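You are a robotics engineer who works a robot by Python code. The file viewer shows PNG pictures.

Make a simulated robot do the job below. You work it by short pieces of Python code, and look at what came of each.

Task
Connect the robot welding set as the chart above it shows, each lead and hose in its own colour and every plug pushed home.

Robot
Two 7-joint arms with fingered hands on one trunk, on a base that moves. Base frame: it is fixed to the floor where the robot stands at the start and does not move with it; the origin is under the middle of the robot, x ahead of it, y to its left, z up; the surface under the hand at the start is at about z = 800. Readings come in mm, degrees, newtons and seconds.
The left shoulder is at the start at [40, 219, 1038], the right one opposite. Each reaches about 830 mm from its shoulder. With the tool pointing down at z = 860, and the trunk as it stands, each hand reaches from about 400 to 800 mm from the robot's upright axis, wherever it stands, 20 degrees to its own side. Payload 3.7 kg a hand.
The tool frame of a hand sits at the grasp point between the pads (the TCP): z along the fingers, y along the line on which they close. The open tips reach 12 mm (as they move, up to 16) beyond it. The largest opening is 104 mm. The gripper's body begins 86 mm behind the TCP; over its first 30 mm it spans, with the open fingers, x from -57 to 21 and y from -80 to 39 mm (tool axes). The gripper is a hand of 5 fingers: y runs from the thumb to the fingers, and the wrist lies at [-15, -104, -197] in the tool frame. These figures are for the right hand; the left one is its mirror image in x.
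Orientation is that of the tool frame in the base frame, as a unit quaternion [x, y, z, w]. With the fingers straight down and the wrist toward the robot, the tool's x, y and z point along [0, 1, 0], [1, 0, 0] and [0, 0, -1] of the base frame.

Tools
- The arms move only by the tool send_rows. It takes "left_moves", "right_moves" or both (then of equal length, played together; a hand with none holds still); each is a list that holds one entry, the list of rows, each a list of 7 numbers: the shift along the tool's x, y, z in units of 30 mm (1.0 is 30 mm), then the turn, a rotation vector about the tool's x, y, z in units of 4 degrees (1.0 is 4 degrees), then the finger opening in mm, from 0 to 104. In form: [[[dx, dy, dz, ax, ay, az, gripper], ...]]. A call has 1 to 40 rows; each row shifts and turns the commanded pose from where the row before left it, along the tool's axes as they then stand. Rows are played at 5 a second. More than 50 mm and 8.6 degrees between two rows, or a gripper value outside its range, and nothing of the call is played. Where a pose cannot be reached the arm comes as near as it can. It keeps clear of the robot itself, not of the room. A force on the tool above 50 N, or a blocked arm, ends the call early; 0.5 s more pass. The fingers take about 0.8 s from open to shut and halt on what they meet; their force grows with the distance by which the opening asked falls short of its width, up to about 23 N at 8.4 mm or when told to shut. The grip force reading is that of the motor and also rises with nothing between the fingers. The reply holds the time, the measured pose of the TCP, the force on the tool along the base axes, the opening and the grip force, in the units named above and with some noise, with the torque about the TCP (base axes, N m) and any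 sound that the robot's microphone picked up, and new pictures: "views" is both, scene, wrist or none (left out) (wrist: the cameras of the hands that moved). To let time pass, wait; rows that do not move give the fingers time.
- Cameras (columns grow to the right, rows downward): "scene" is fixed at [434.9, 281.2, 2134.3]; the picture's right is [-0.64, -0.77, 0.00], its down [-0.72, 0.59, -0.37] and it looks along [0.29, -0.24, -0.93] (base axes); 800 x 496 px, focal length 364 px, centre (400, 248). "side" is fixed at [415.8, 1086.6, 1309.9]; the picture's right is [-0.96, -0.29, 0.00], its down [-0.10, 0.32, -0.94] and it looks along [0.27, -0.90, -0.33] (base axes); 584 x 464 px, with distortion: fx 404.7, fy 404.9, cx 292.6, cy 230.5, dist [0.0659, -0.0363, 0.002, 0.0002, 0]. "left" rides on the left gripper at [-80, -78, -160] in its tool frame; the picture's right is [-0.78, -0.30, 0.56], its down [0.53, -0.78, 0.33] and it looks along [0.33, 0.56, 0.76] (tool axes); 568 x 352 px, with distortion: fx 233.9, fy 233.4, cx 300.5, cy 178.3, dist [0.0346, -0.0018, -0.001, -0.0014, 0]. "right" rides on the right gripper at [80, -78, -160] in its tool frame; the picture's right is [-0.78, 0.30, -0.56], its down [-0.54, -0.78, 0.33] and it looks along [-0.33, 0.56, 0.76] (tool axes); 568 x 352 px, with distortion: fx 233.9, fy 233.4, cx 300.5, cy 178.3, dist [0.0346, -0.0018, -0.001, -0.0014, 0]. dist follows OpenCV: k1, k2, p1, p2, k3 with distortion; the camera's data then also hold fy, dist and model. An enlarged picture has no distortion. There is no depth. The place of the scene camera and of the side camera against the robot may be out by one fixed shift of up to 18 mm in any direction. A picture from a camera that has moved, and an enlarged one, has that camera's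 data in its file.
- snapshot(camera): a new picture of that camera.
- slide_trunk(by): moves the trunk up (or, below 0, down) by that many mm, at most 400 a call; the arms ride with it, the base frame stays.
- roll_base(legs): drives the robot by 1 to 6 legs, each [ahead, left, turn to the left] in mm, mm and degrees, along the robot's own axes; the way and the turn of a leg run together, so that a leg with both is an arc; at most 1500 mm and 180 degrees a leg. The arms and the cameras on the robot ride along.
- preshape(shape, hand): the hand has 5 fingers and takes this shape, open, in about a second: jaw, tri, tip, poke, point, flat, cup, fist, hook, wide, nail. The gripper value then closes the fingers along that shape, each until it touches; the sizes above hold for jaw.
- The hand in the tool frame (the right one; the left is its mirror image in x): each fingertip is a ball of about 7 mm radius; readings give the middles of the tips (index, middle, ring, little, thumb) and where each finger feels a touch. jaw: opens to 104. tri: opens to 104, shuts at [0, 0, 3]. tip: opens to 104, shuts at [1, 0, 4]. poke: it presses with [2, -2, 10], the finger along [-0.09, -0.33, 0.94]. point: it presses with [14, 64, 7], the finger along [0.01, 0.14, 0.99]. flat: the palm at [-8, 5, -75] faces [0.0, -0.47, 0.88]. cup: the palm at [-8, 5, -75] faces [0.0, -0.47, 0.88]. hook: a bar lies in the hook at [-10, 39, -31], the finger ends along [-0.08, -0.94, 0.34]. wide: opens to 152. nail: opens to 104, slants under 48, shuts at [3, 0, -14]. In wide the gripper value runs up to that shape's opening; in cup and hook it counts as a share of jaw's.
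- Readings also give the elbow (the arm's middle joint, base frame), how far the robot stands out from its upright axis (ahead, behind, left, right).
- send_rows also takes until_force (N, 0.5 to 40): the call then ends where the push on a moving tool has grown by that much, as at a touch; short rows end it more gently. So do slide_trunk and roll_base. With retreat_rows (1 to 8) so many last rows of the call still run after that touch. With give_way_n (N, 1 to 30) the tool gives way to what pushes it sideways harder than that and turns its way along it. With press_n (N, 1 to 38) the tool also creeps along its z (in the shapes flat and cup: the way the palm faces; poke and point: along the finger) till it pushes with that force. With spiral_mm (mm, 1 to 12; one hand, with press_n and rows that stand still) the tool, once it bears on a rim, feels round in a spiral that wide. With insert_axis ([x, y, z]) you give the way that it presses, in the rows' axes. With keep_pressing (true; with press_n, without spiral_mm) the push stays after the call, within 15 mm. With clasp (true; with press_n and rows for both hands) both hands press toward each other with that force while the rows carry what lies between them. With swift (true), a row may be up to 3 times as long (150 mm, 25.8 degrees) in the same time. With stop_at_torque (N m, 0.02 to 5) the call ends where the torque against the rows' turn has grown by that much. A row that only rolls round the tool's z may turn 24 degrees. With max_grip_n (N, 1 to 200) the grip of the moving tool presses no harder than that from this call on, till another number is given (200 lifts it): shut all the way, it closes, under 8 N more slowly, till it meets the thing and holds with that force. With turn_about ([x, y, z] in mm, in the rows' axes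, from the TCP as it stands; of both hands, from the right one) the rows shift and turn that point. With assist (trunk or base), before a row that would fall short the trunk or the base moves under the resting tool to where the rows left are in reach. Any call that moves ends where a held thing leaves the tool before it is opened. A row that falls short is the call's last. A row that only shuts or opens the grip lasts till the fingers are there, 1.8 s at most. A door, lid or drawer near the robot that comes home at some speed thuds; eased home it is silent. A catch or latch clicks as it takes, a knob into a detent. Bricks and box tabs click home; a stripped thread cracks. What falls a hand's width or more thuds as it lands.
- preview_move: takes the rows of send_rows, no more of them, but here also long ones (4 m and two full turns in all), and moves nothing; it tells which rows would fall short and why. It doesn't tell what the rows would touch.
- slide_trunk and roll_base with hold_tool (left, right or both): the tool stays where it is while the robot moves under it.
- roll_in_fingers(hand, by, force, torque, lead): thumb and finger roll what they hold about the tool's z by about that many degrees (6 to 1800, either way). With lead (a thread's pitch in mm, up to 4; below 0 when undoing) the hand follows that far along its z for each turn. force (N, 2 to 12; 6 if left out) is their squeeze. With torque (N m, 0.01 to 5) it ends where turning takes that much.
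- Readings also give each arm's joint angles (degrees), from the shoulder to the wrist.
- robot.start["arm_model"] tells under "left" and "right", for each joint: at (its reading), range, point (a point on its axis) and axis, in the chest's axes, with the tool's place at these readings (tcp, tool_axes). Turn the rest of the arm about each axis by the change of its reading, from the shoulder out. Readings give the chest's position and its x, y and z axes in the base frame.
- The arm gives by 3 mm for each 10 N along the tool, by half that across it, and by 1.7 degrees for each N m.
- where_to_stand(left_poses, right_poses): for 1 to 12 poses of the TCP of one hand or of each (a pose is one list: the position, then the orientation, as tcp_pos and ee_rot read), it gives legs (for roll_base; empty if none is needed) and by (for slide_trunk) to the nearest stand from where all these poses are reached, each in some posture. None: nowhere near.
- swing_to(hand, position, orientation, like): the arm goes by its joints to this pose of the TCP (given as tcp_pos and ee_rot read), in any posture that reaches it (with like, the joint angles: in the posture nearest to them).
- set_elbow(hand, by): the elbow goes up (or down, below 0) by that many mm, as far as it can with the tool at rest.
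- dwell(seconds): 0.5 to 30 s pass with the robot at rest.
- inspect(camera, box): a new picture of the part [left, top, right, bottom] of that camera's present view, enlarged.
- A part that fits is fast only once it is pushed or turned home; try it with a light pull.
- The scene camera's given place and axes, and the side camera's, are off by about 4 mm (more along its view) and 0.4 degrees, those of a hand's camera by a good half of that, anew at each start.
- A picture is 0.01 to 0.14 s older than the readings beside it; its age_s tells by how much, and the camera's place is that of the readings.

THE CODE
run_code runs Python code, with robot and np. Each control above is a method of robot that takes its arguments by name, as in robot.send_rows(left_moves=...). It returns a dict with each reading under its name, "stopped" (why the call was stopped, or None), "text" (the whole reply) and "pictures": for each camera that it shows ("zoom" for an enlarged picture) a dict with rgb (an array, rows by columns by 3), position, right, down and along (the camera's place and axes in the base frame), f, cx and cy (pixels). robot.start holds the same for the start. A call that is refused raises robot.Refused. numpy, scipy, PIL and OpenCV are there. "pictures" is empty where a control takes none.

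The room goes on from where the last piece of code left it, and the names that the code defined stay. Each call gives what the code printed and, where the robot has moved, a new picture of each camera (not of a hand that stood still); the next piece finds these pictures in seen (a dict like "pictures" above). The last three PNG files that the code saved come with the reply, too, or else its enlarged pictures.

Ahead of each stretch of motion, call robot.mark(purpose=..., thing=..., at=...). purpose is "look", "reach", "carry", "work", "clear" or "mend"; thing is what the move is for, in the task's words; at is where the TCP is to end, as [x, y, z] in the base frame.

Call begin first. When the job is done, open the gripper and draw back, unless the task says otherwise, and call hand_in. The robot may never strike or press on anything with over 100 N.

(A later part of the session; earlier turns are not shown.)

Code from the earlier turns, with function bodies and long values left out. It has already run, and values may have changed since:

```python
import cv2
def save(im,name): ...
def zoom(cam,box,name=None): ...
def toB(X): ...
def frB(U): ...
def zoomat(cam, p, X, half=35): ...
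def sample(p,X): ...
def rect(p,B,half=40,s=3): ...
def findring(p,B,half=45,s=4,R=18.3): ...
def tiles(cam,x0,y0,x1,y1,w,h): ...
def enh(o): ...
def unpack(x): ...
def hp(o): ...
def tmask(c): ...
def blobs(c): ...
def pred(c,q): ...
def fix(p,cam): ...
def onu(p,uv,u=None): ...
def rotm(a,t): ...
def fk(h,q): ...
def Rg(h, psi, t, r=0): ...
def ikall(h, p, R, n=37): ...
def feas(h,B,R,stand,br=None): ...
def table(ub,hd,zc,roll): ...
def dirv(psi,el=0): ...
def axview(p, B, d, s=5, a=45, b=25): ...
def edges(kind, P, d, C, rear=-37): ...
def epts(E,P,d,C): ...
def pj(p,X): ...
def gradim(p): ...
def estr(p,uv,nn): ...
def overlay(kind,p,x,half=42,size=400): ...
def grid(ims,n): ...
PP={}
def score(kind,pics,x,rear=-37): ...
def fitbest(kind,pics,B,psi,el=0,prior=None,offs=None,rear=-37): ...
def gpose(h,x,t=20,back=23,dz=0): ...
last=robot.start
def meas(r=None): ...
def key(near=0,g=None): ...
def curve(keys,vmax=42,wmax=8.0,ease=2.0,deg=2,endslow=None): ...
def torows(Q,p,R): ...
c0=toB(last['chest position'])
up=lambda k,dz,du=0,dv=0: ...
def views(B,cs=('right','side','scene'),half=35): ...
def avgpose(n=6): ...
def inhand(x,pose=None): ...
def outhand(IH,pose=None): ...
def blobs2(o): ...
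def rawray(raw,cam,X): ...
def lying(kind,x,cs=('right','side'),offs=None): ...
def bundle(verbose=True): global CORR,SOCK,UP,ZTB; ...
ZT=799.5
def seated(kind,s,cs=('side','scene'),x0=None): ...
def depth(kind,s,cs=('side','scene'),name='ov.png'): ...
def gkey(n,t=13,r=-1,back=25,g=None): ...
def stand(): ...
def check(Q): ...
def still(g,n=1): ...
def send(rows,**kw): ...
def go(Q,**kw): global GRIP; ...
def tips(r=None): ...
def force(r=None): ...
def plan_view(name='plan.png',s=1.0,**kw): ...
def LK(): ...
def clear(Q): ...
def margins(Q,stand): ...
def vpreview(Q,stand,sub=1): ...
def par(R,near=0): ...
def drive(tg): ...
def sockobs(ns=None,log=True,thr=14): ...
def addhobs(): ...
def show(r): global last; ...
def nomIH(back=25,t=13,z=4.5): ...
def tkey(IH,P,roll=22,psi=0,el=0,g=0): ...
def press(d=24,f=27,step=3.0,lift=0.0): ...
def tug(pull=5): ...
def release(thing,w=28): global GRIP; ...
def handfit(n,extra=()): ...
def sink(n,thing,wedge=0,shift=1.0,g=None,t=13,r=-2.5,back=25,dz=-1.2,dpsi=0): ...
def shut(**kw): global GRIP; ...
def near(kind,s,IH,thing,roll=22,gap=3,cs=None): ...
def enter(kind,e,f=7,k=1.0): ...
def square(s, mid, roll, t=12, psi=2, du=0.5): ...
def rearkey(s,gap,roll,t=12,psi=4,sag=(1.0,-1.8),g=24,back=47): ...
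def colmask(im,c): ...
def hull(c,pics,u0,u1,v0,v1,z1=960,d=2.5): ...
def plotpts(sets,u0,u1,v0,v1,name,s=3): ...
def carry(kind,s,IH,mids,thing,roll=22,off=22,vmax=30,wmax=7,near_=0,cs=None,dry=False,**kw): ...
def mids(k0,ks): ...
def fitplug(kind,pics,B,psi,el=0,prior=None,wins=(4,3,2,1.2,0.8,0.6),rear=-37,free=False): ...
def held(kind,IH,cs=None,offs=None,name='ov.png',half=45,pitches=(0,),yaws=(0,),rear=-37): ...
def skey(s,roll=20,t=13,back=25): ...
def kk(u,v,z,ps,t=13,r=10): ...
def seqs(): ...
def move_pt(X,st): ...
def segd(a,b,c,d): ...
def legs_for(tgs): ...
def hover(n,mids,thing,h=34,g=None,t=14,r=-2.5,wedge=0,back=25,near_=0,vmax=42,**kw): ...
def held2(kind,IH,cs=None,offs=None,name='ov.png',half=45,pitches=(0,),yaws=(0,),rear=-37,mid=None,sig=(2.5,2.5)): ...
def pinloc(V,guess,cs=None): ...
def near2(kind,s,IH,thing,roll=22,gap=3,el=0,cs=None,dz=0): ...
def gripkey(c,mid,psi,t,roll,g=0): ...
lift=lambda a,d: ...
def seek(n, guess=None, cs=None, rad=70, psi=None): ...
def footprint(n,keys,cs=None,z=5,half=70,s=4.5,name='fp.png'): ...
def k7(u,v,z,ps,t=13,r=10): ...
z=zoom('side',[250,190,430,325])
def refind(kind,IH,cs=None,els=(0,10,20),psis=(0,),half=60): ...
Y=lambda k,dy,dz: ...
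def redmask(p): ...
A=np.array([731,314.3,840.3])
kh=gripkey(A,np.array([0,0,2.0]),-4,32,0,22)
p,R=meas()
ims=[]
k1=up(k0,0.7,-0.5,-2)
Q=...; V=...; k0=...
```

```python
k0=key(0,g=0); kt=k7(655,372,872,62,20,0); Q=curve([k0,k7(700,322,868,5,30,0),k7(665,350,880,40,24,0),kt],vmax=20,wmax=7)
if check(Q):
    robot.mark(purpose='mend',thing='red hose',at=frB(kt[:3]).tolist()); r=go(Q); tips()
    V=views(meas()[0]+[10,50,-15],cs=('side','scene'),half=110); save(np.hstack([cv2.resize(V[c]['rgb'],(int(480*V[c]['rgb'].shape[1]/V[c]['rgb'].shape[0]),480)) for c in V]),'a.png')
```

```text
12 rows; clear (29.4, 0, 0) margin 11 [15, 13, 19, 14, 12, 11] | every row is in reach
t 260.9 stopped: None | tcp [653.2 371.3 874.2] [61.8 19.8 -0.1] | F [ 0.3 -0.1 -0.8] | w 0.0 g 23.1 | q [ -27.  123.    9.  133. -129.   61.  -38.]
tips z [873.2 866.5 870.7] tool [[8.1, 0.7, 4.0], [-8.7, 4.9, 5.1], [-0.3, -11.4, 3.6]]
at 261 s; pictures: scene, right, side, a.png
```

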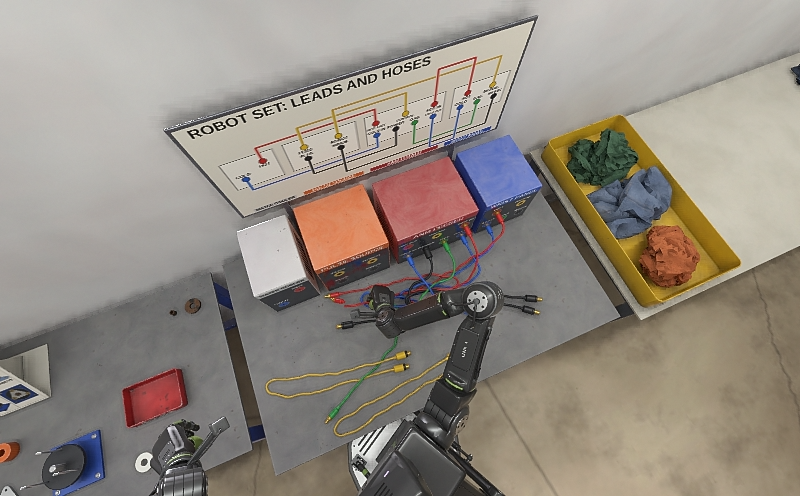

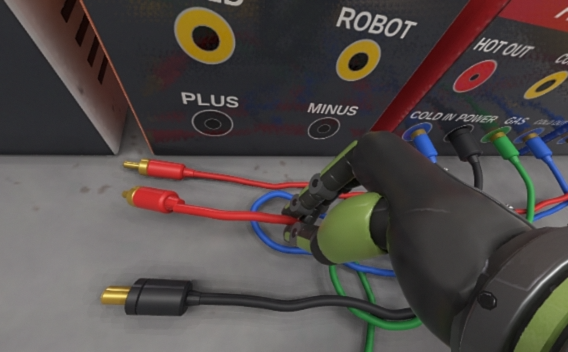

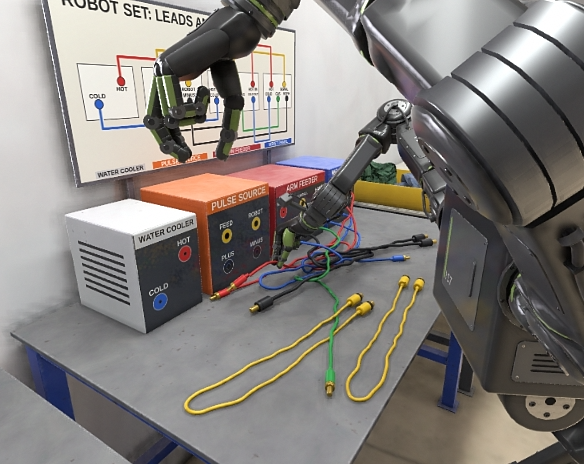

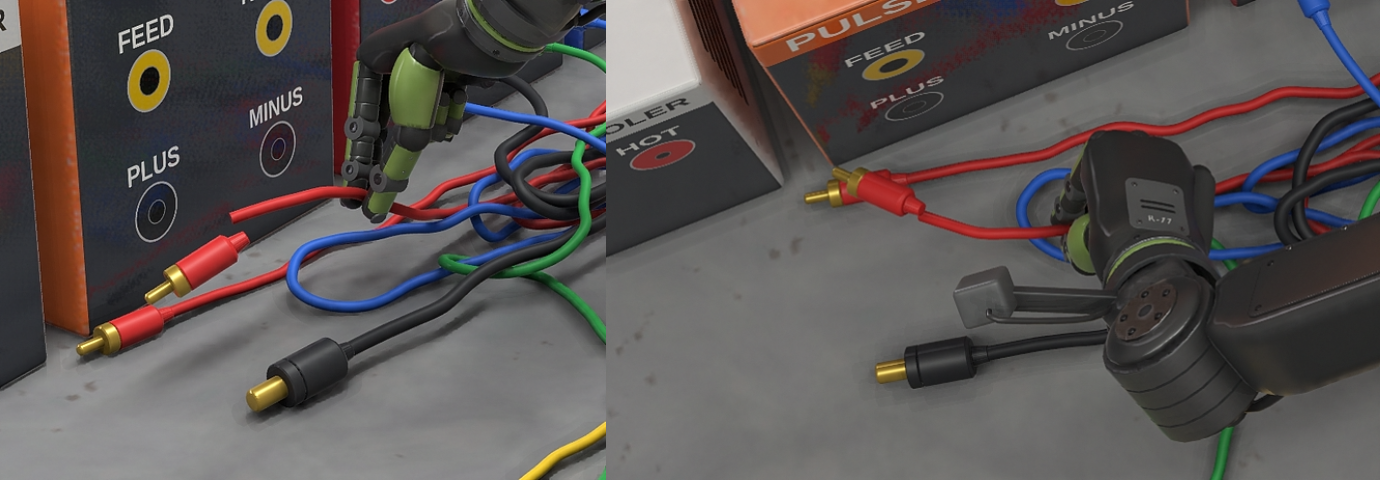

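```python
g0=np.array([728,478,855.]); V=views(g0,cs=('right','side','scene'),half=50); best=None
for P in ([728,478,855],[722,475,850],[735,480,860]):
  for ps,el in ((45,-20),(55,-10),(35,-25)):
    x,q,s_=fitbest('R',list(V.values()),np.array(P,float),ps,el,offs=[(0,0,0)])
    if best is None or s_>best[2]: best=(x,q,s_)
print(best,inhand(best[0])); save(grid([overlay('R',V[c],best[0],half=70,size=450) for c in V],3),'ov.png')
```

```text
(array([729.4, 475.6, 854.5,  43.8, -22.8]), (124, 150), 1.53) (array([113.7,  17.9,  62. ]), array([0.7, 0.3, 0.7]))
at 263 s; pictures: ov.png
```

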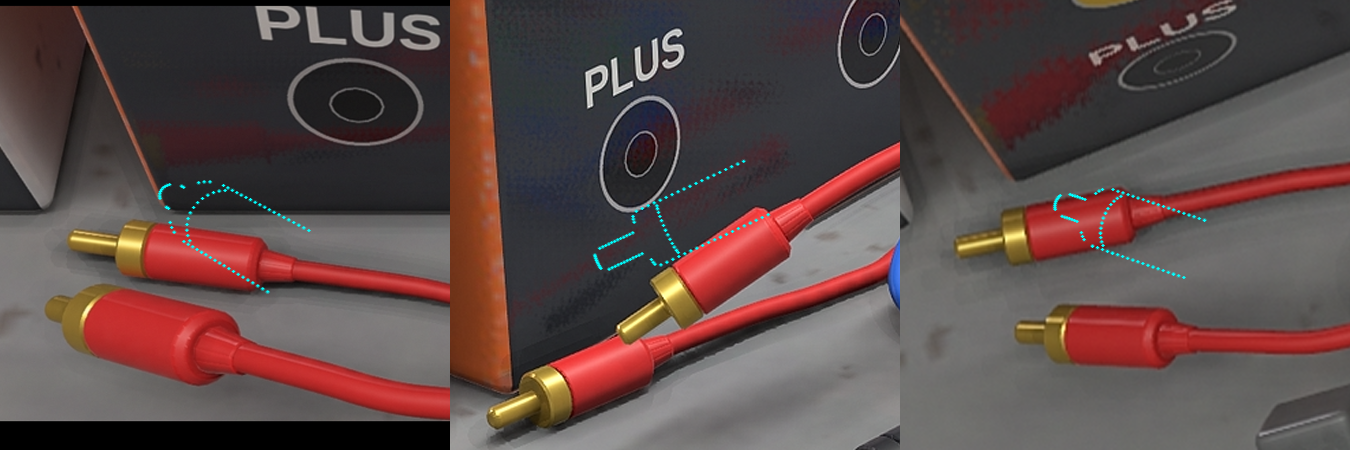

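```python
k0=key(62,g=0); kt=k7(652,378,826,72,9,0); Q=curve([k0,k7(652,374,850,70,14,0),kt],vmax=14,wmax=5,ease=1.5)
if check(Q):
    robot.mark(purpose='mend',thing='red hose',at=frB(kt[:3]).tolist()); ko=kt.copy(); ko[6]=24; r=go(np.vstack([Q,[ko,ko]])); tips()
    PP['RA2']=np.array([682,500,808.5,78,0.]); x=seek('RA2',cs=('scene','side','right'),rad=50)
```

```text
6 rows; clear (66.4, 5, 7) margin 11 [11, 13, 15] | every row is in reach
t 265.7 stopped: None | tcp [651.8 378.4 825.8] [72.2  9.1  0.1] | F [ 0.4 -0.3 -0.2] | w 26.0 g 0.0 | q [ -39.  130.   12.  128. -130.   56.  -45.]
   > right_mean force: [-0.23, -0.1, 0.1]
tips z [823.9 821.  821.9] tool [[9.1, 19.6, 3.4], [-7.9, 19.4, 3.6], [-0.3, -19.7, 3.9]]
RA2 (array([691.1, 518.7, 807.4,  63.4,  -8.8]), (218, 259), 2.97)
at 266 s; pictures: scene, right, side, ov.png
```

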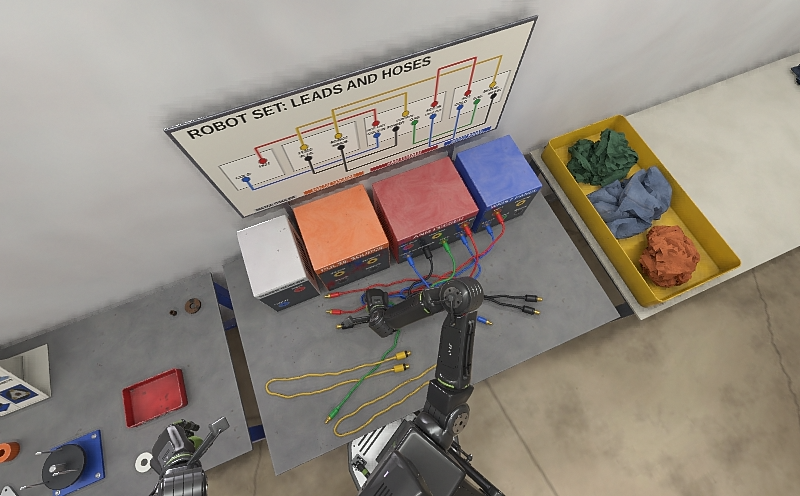

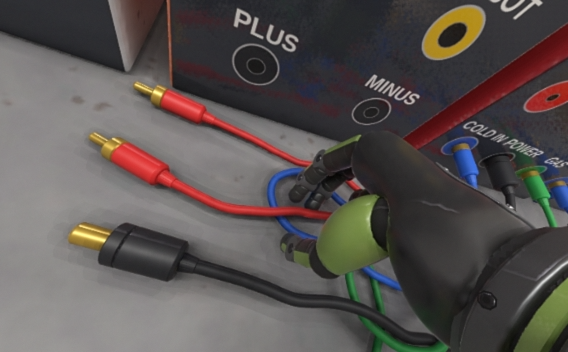

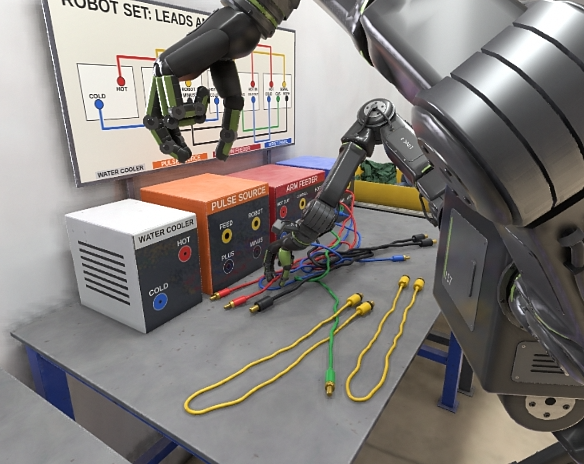

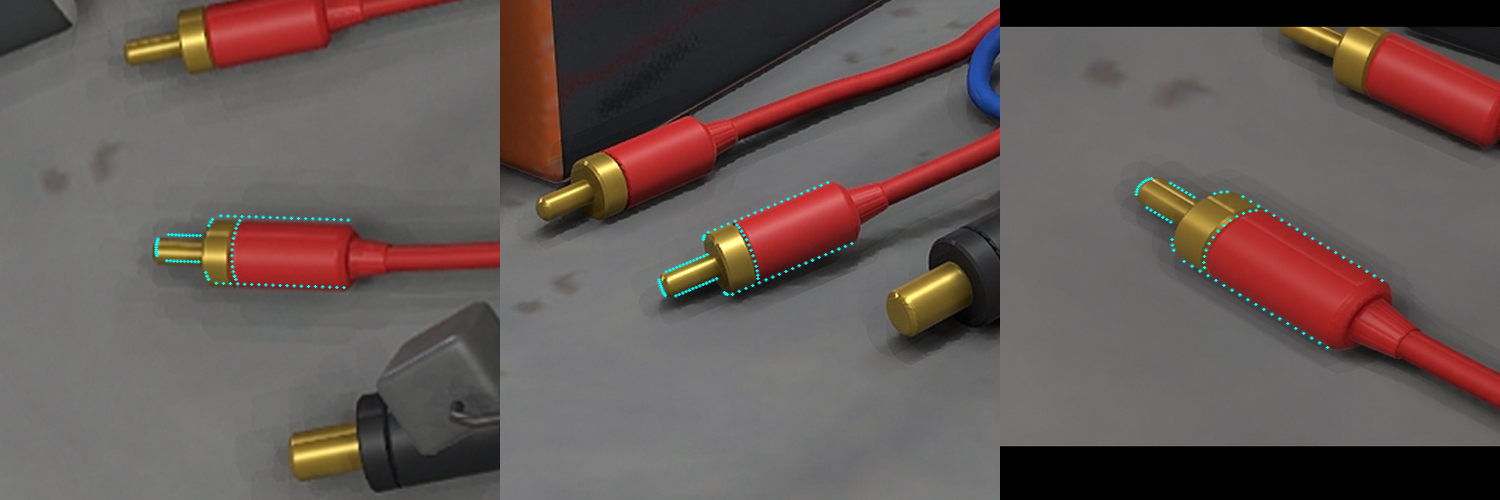

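```python
n='RA2'; kf=gkey(n,g=28,t=3,r=-1.5,back=26); kf[2]=ZT+12.0; k0=key(72,g=28)
Q=curve([k0,up(k0,22,3,15),up(kf,32,-5,-10),up(kf,18),kf],vmax=22,ease=1.5)
if check(Q):
    robot.mark(purpose='reach',thing='red hose plug',at=frB(kf[:3]).tolist()); r=go(Q); tips()
    x=lying('R',PP[n],cs=('right','side')); PP[n]=x; print(inhand(x))
```

```text
9 rows; clear (39.4, 8, 7) margin 16 [16, 20, 24, 25, 26] | every row is in reach
t 268.2 stopped: None | tcp [679.7 494.2 813. ] [63.2  3.1 -1.5] | F [ 0.4 -0.8  1.6] | w 28.8 g 0.1 | q [ -65.  147.   44.  107. -113.   75.  -47.]
   > right_touch: [-, -, -, -, [2.8, -24.9, 11.9]]
tips z [809.6 809.1 809.6] tool [[8.2, 20.0, 4.4], [-9.2, 20.4, 3.9], [0.0, -22.7, 2.8]]
plug [693.8 519.8 807.1  67.9  -6.5] (160, 171) 2.82
(array([28.8,  0.9,  7.5]), array([ 1. , -0.1,  0.2]))
at 268 s; pictures: scene, right, side, ov.png
```

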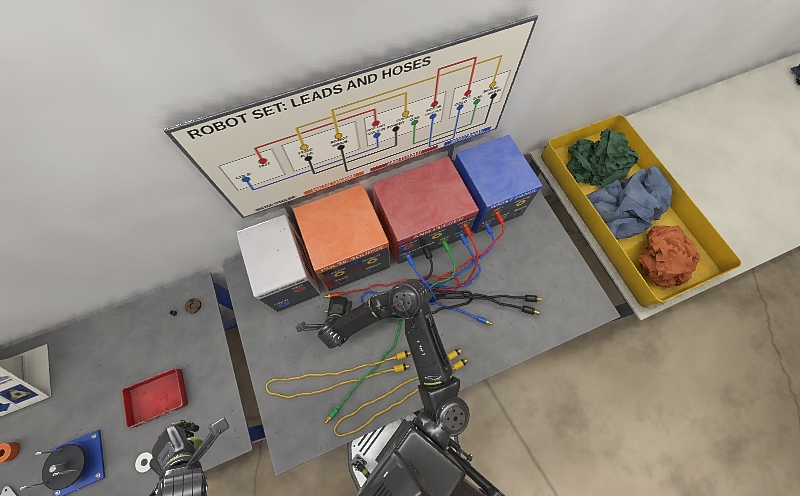

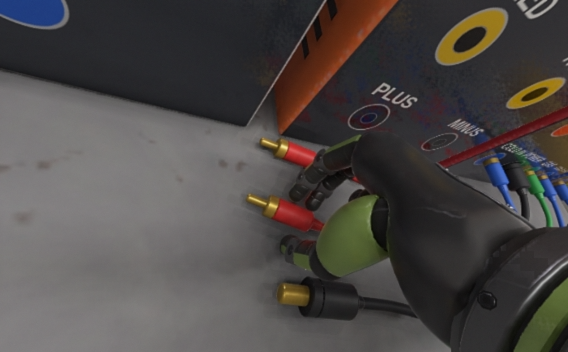

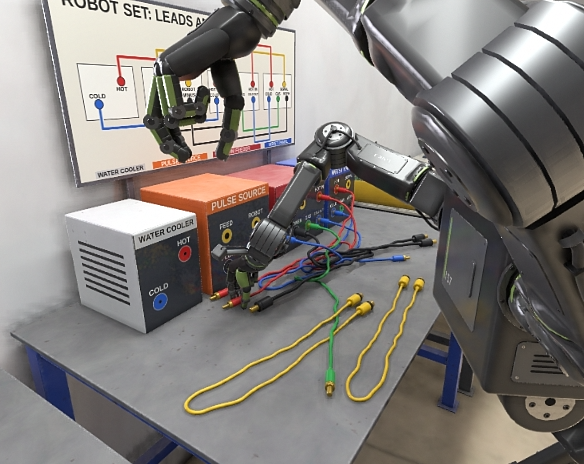

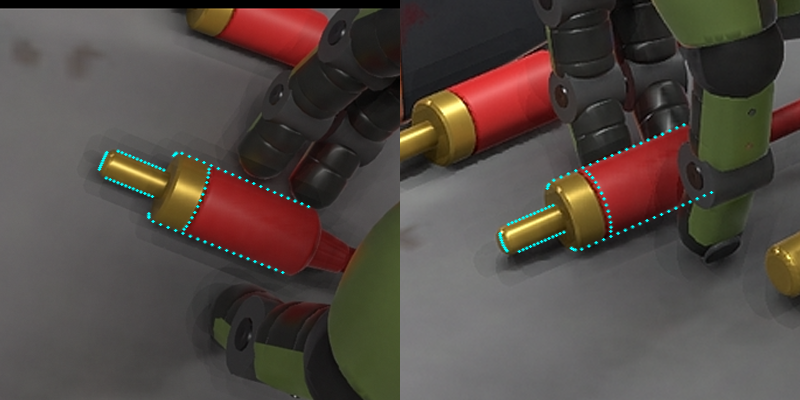

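```python
k0=key(63,g=28); k1=k0.copy(); k1[:3]+=dirv(65)*3+[0,0,0.3]; k1[3]+=2.5; k2=up(k1,-1.8); k3=k2.copy(); k3[6]=0
r=go([k1,k2,k3,k3,k3]); tips()
I0=inhand(PP['RA2']); x,IH,V=held2('R',(I0[0]*[1,0.3,1],I0[1]*[1,0,1]),cs=('right','side'),offs=[(0,0,0),(0,0,4)],yaws=(0,-5,5))
```

```text
t 270.4 stopped: None | tcp [680.7 496.  811.7] [65.8  3.1 -1.2] | F [-0.6  1.4  3.8] | w 9.2 g 23.2 | q [ -65.  146.   44.  107. -114.   73.  -49.]
   > right_mean force: [-0.71, 0.44, 5.28]
   > right_touch: [[8.5, 6.2, 3.4], [-9.9, 6.3, 4.2], -, -, [-0.1, -12.4, 4.8]]
tips z [807.7 807.  809.1] tool [[8.4, 10.2, 4.7], [-10.2, 10.2, 4.4], [0.6, -16.2, 2.3]]
held [692.1 518.9 806.3  66.2  -5.5] (169, 170) 2.65 hand off [-0.6  0.4 -0.8] in hand [25.2  0.8  6.8] pitch 8.6 yaw -0.5 mid [0.  1.1 3. ]
at 270 s; pictures: scene, right, side, ov.png
```

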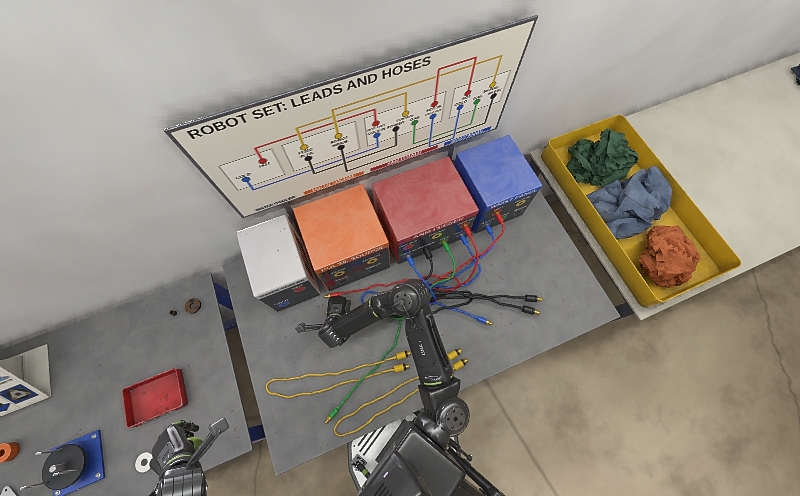

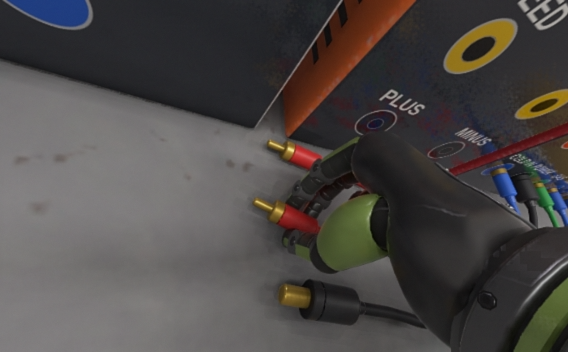

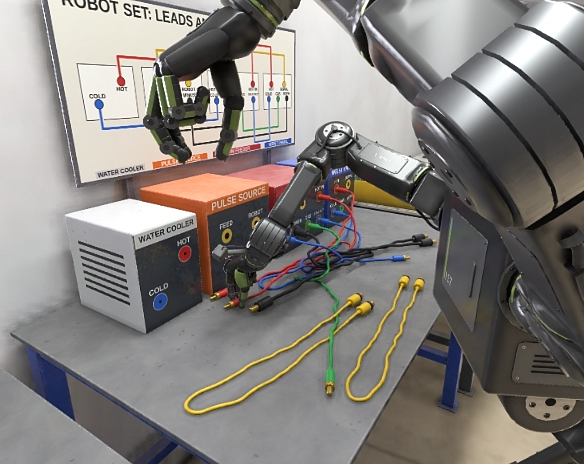

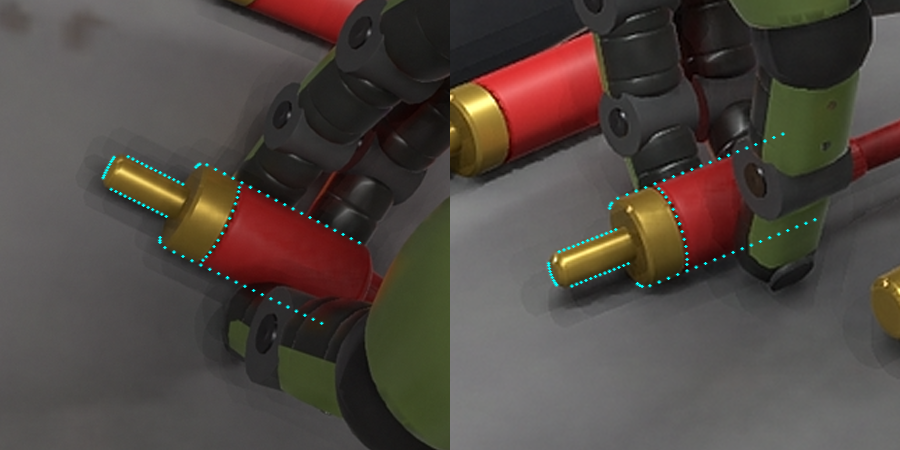

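```python
IHg=(np.array([25.2,-0.5,7.5]),np.array([np.cos(0.17),0,np.sin(0.17)]))
x,IH,V=carry('R','HOTOUT',IHg,lambda a,b:[up(a,70,-10,-15),k7(645,400,935,50,8,6),k7(650,240,950,18,10,14),up(b,3,-20,3)],'red hose plug to HOT OUT',roll=16,off=14,near_=66,vmax=28,cs=('right','side'))
```

```text
19 rows; clear (-7.3, 18, 7) margin 19 [27, 26, 24, 19, 23, 24, 27, 26, 26, 28] | every row is in reach
path clearance (38.6, 0, 7) home clearance (2.7, 0, 7)
t 273.6 stopped: stopped in row 14 (right hand): the held thing left the tool; the commanded pose is now the measured one | tcp [651.4 268.9 952.9] [22.7 10.3 12.4] | F [-0.2  0.4  0.5] | w 0.6 g 22.7 | q [ -27.  102.   39.  118. -100.  104.  -48.]
   > right_touch: [-, -, -, -, [13.5, -22.6, -59.4]]
tips z [947.7 955.6 954.1] tool [[5.5, 7.7, 4.7], [-9.7, -6.0, -3.2], [2.7, 2.1, -1.2]]
aim [708.7 180.9 947.4  -0.    9.7  16.    0. ]
at 274 s; pictures: scene, right, side
```

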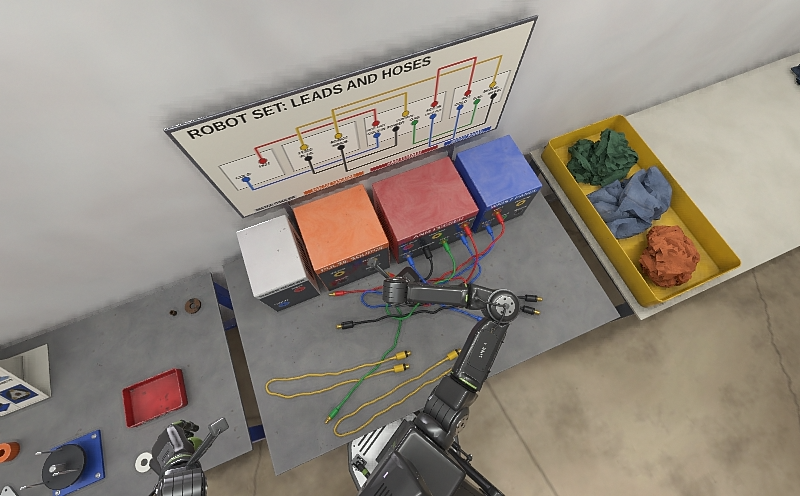

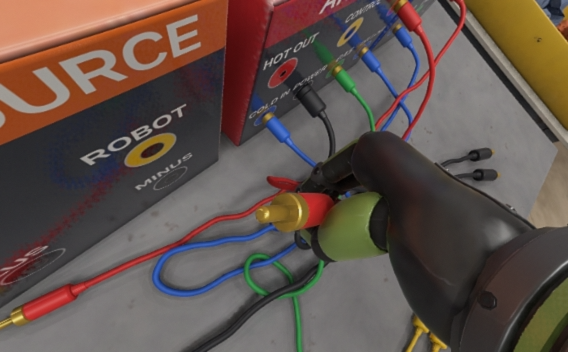

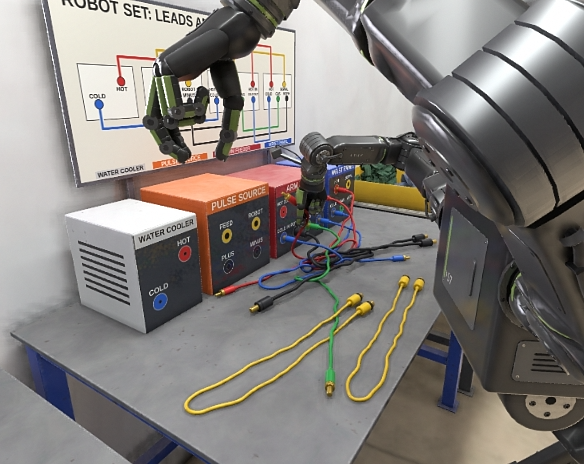

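```python
p,R=meas(); c0=p+R@[25,-15,-55]; V=views(c0,cs=('right','side','scene'),half=90)
save(np.hstack([cv2.resize(V[c]['rgb'],(int(480*V[c]['rgb'].shape[1]/V[c]['rgb'].shape[0]),480)) for c in ('right','side')]),'a.png')
z=zoom('side',[240,160,380,300]); save(cv2.resize(z['rgb'],None,fx=2,fy=2),'s.png')
print(pinloc(V,c0+R@[25,0,0],cs=('right','side')), R.T@(pinloc(V,c0+R@[25,0,0],cs=('right','side'))-p))
```

```text
Traceback (most recent call last):
  File "code166", line 1, in <module>
    p,R=meas(); c0=p+R@[25,-15,-55]; V=views(c0,cs=('right','side','scene'),half=90)
                                       ~~~~~^^^^^^^^^^^^^^^^^^^^^^^^^^^^^^^^^^^^^^^^
  File "code30", line 15, in views
    z=zoomat(c,p,frB(B),half)
  File "code7", line 15, in zoomat
    return robot.inspect(camera=cam,box=[x0,y0,int(x0+2*w),int(y0+2*h)])['pictures']['zoom']
           ~~~~~~~~~~~~~^^^^^^^^^^^^^^^^^^^^^^^^^^^^^^^^^^^^^^^^^^^^^^^^
Refused: -102 is not a number from 0 to 568
at 274 s; pictures: none, as the robot has not moved
```

```python
z1=zoom('right',[210,130,400,290]); z2=zoom('side',[265,165,355,255]); z3=zoom('side',[240,160,380,300])
save(np.hstack([cv2.resize(z['rgb'],(int(600*z['rgb'].shape[1]/z['rgb'].shape[0]),600)) for z in (z1,z2)]),'a.png'); save(cv2.resize(z3['rgb'],None,fx=2,fy=2),'s.png')
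V={'right':fix(z1,'right'),'side':fix(z2,'side')}; pc=pinloc(V,c0+R@[25,0,0]); print(pc,R.T@(pc-p))
print(last['right_fingertips'],last.get('right_touch'))
```

```text
[ 674.9  295.2 1032.5] [ 44.6 -31.9 -67.6]
[[5.5, 7.7, 4.7], [-9.7, -6.0, -3.2], [-25.9, -4.4, -65.3], [-36.7, -5.9, -70.3], [2.7, 2.1, -1.2]] [None, None, None, None, [13.5, -22.6, -59.4]]
at 274 s; pictures: a.png, s.png
```

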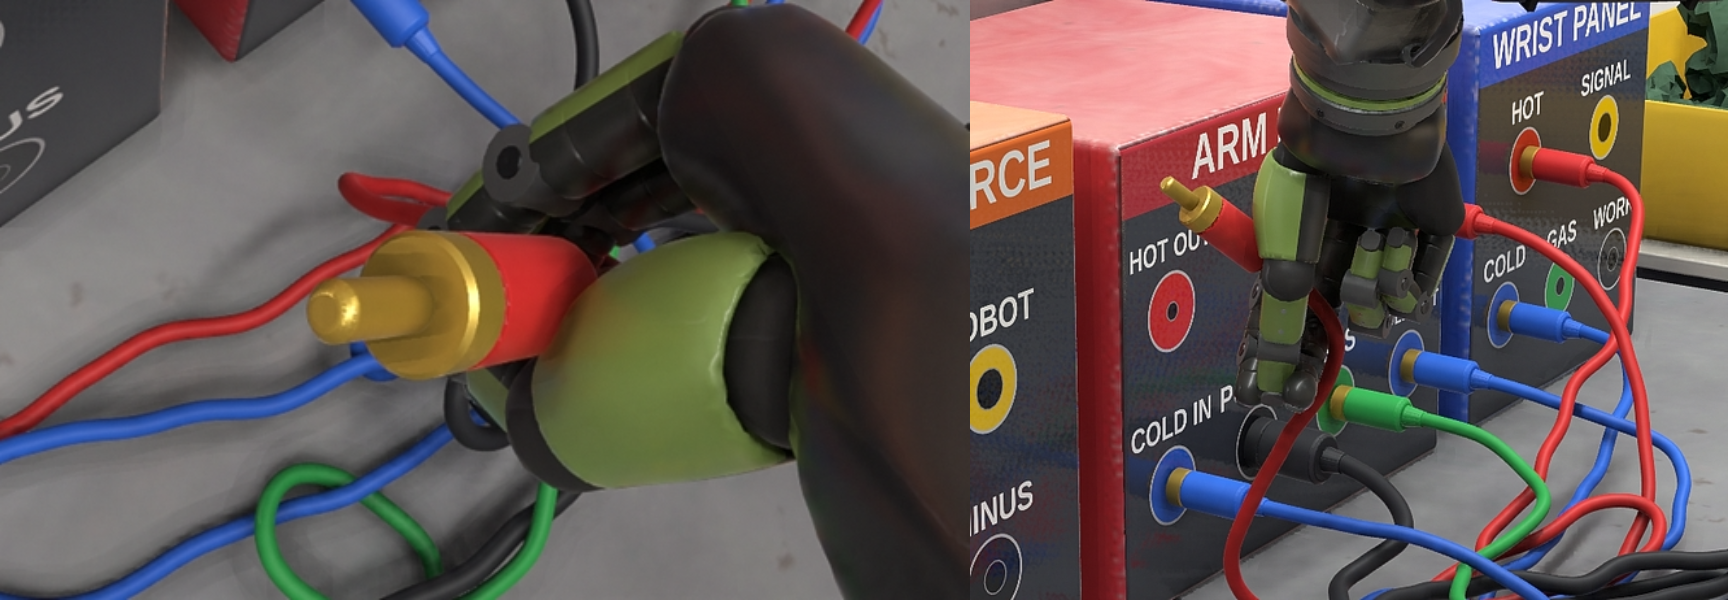

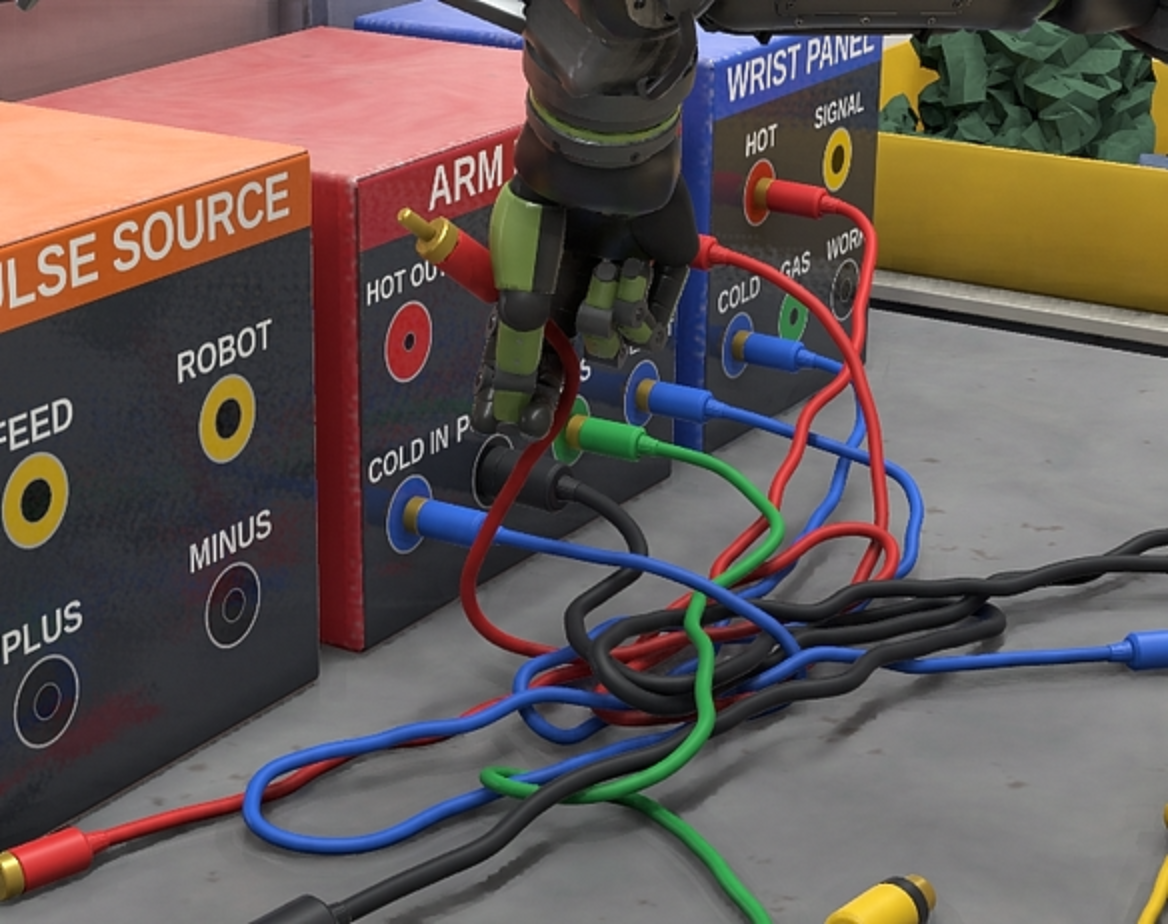

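```python
k0=key(23,g=0); kt=k7(672,470,821,68,7,-1); Q=curve([k0,k7(645,370,930,50,10,5),k7(665,455,860,66,8,0),kt],vmax=22,wmax=7)
if check(Q):
    robot.mark(purpose='mend',thing='red hose plug',at=frB(kt[:3]).tolist()); r=go(Q); tips()
    p,R=meas(); z1=zoom('right',[190,120,400,290]); V=views(p+R@[20,0,-15],cs=('side','scene'),half=70)
    save(np.hstack([cv2.resize(z['rgb'],(int(450*z['rgb'].shape[1]/z['rgb'].shape[0]),450)) for z in (z1,V['side'],V['scene'])]),'a.png')
```

```text
14 rows; clear (47.1, 13, 7) margin 20 [25, 22, 21, 20, 22, 24, 26] | every row is in reach
t 277.1 stopped: None | tcp [670.6 469.9 820.5] [68.3  6.9 -0.7] | F [-0.3 -0.4  0.5] | w 0.0 g 22.9 | q [ -61.  138.   41.  115. -120.   71.  -47.]
tips z [818.1 822.4 820.9] tool [[8.1, 2.9, 3.4], [-9.8, -9.0, -3.2], [-1.0, 5.6, -0.5]]
at 277 s; pictures: scene, right, side
```

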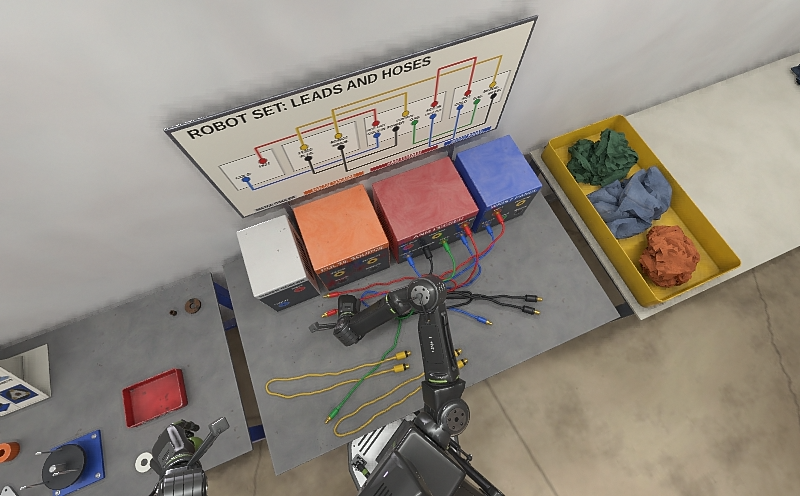

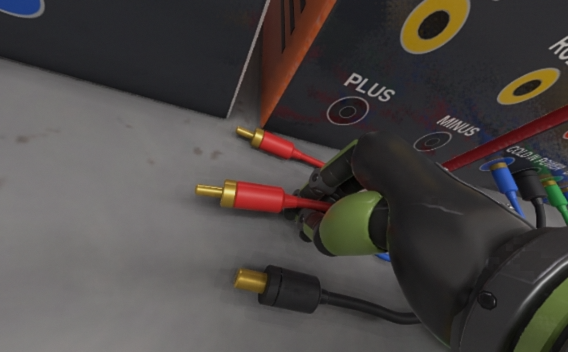

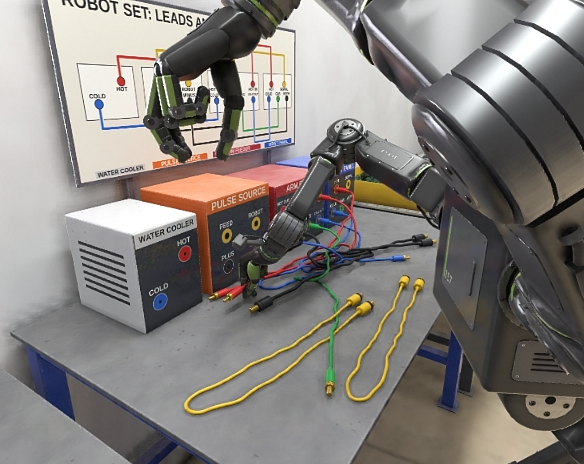

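```python
k0=key(68,g=0); k1=up(k0,-5); k2=k1.copy(); k2[6]=30; r=go([k1,k2,k2,k2,k2]); tips()
PP['RA2']=np.array([680,535,808.5,85,0.]); x=seek('RA2',cs=('scene','side','right'),rad=50)
```

```text
t 279.1 stopped: None | tcp [670.6 470.6 816.1] [68.3  6.9 -0.7] | F [-0.1 -0.7  0.1] | w 29.0 g 0.1 | q [ -62.  139.   41.  115. -121.   71.  -46.]
   > right_mean force: [-0.2, 0.14, -0.28]
tips z [813.3 810.8 813. ] tool [[9.3, 22.1, 4.2], [-9.0, 21.7, 4.5], [0.6, -24.0, 2.9]]
RA2 (array([702.9, 529.8, 808.3,  71.5,  -9.1]), (236, 263), 2.95)
at 279 s; pictures: scene, right, side, ov.png
```

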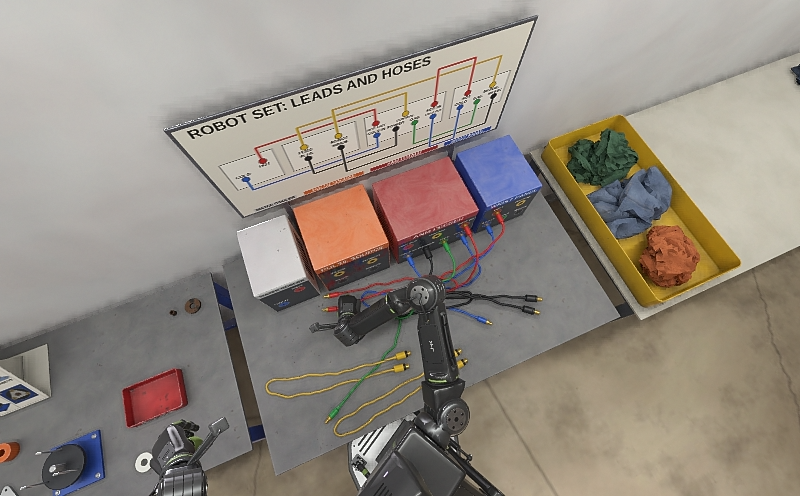

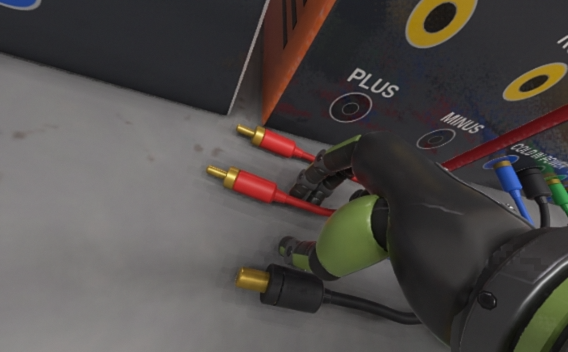

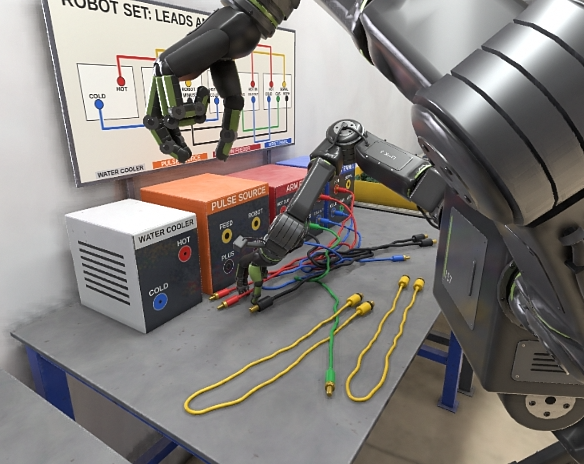

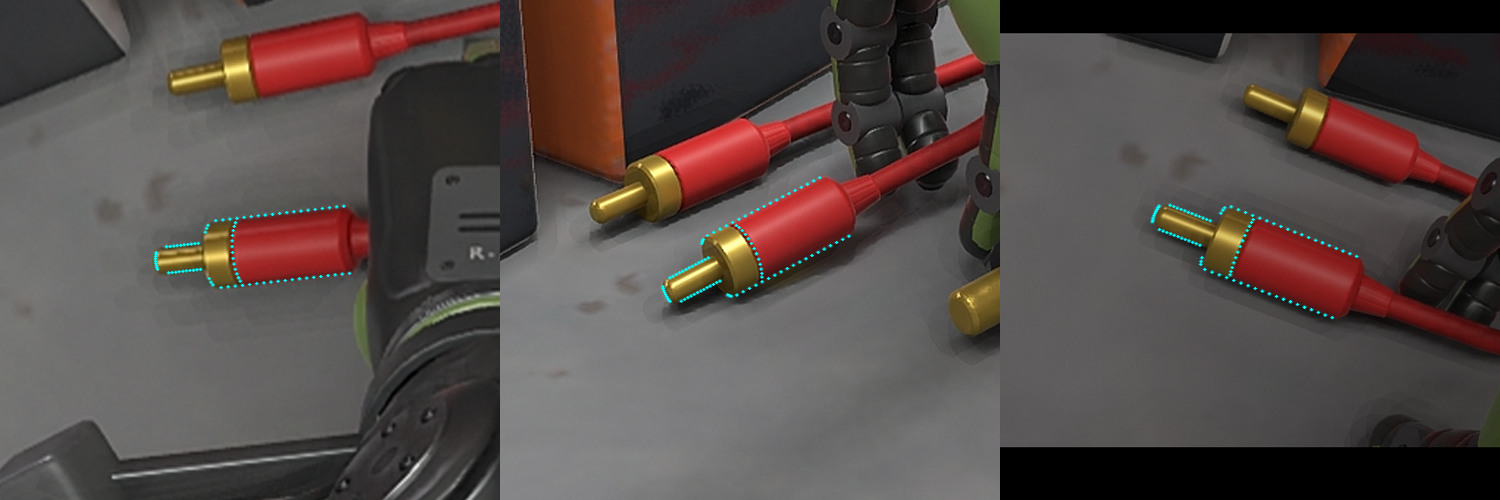

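```python
n='RA2'; kf=gkey(n,g=29,t=0,r=0,back=25); kf[2]=ZT+15.5; k0=key(68,g=29)
Q=curve([k0,up(kf,5,-8,-20),kf],vmax=14,wmax=5,ease=1.5)
if check(Q):
    robot.mark(purpose='reach',thing='red hose plug',at=frB(kf[:3]).tolist()); r=go(Q); tips()
    x=PP[n]; V=views(x[:3]-10*dirv(x[3]),cs=('right','side'),half=40); x,q=fitplug('R',list(V.values()),x[:3],x[3],x[4],prior=lambda y:[(y[2]-ZT-8.8)/0.5],free=True); xh=x+np.r_[fitplug.off,0,0]
    PP[n]=xh; I0=inhand(xh); print(x,q,fitplug.off,I0,'mid',I0[0]-I0[1]*I0[0][0]/I0[1][0]); save(grid([overlay('R',V[c],xh if c=='right' else x,half=50,size=500) for c in V],2),'ov.png')
```

```text
5 rows; clear (22.5, 4, 7) margin 26 [26, 30, 31] | every row is in reach
t 280.6 stopped: None | tcp [695.9 505.2 814.4] [71.3  0.1 -0.1] | F [0.6 0.1 0.3] | w 28.3 g 0.0 | q [ -66.  147.   45.  102. -112.   71.  -59.]
tips z [810.2 810.  810.9] tool [[9.3, 22.1, 4.2], [-8.6, 21.0, 4.4], [0.3, -22.0, 3.5]]
[703.9 529.3 807.6  71.5  -9.5] (177, 183) [-0.4  0.1 -0.1] (array([25.2, -0.6,  7. ]), array([ 1. , -0. ,  0.2])) mid [ 0.  -0.5  2.7]
at 281 s; pictures: scene, right, side, ov.png
```

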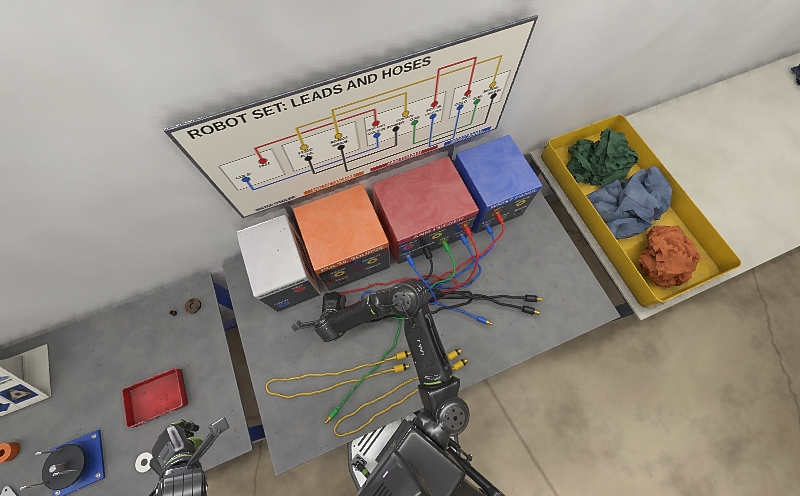

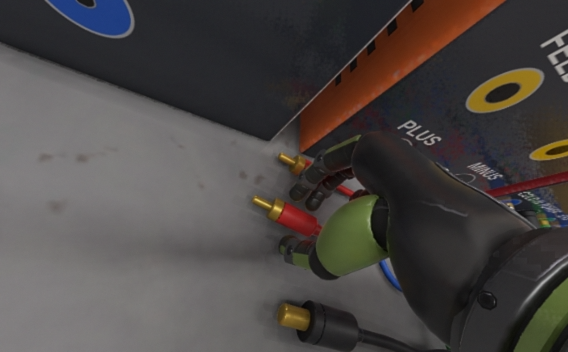

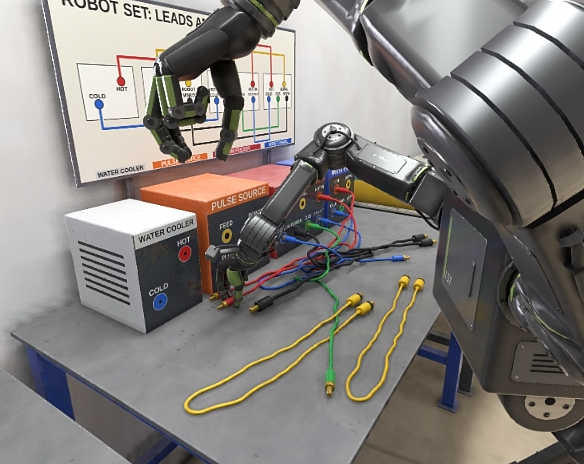

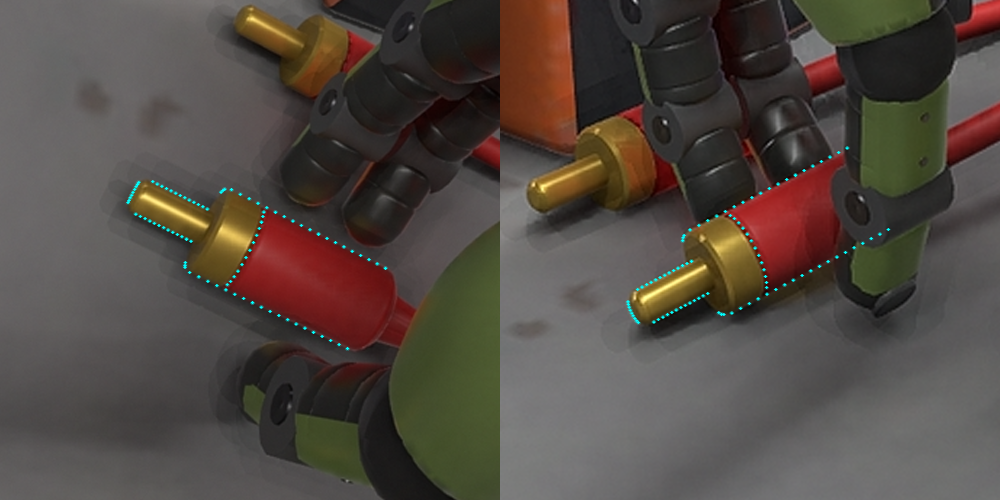

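```python
k0=key(71,g=29); k1=up(k0,1.7); k1[4]-=4; k1[:3]+=dirv(71)*0.3; k2=k1.copy(); k2[6]=0
if check([k1,k2]):
    r=go([k1,k1,k2,k2,k2,k2],max_grip_n=15); tips()
    I0=inhand(PP['RA2']); x,IH,V=held2('R',I0,cs=('right','side'),offs=[(0,0,0)])
```

```text
2 rows; clear (21.2, 1, 7) margin 27 [27] | right hand would fall short: row 1 (row 1: joint 1, 2 at its end (1 is at the shoulder); short by 1.0 mm and 4.0 degrees; another posture of the arm reaches the last pose; with assist the robot looks for a place from which the rows are in reach)
at 281 s; pictures: scene, side
```

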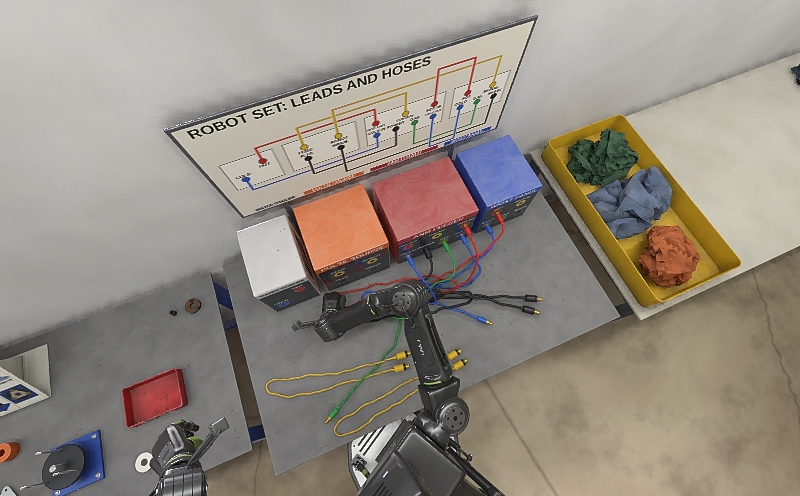

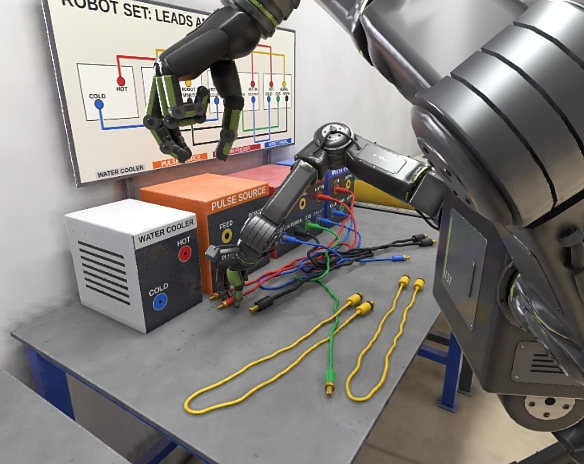

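```python
k0=key(71,g=29); k1=up(k0,1.7); k2=k1.copy(); k2[6]=0
if check([k1,k2]):
    r=go([k1,k2,k2,k2,k2],max_grip_n=15); tips()
    I0=inhand(PP['RA2']); x,IH,V=held2('R',I0,cs=('right','side'),offs=[(0,0,0)])
```

```text
2 rows; clear (21.4, 1, 7) margin 31 [31] | every row is in reach
t 282.5 stopped: None | tcp [695.5 506.6 815.8] [71.3  0.2  0. ] | F [0.2 0.4 1.6] | w 11.4 g 14.5 | q [ -66.  147.   45.  102. -112.   71.  -59.]
   > right_mean force: [0.07, -0.01, 0.17]
   > right_touch: [[7.9, 8.1, 3.3], [-8.3, 7.6, 1.9], -, -, [0.4, -10.0, 3.9]]
tips z [812.  813.2 812.5] tool [[9.1, 12.4, 3.8], [-9.1, 13.1, 2.6], [0.4, -14.2, 3.3]]
held [704.2 528.7 807.2  72.7  -9.9] (165, 169) 2.67 hand off [-0.6  0.  -0.3] in hand [23.8  1.1  8.7] pitch 10.1 yaw -1.4 mid [0.  1.7 4.5]
at 282 s; pictures: scene, right, side, ov.png
```

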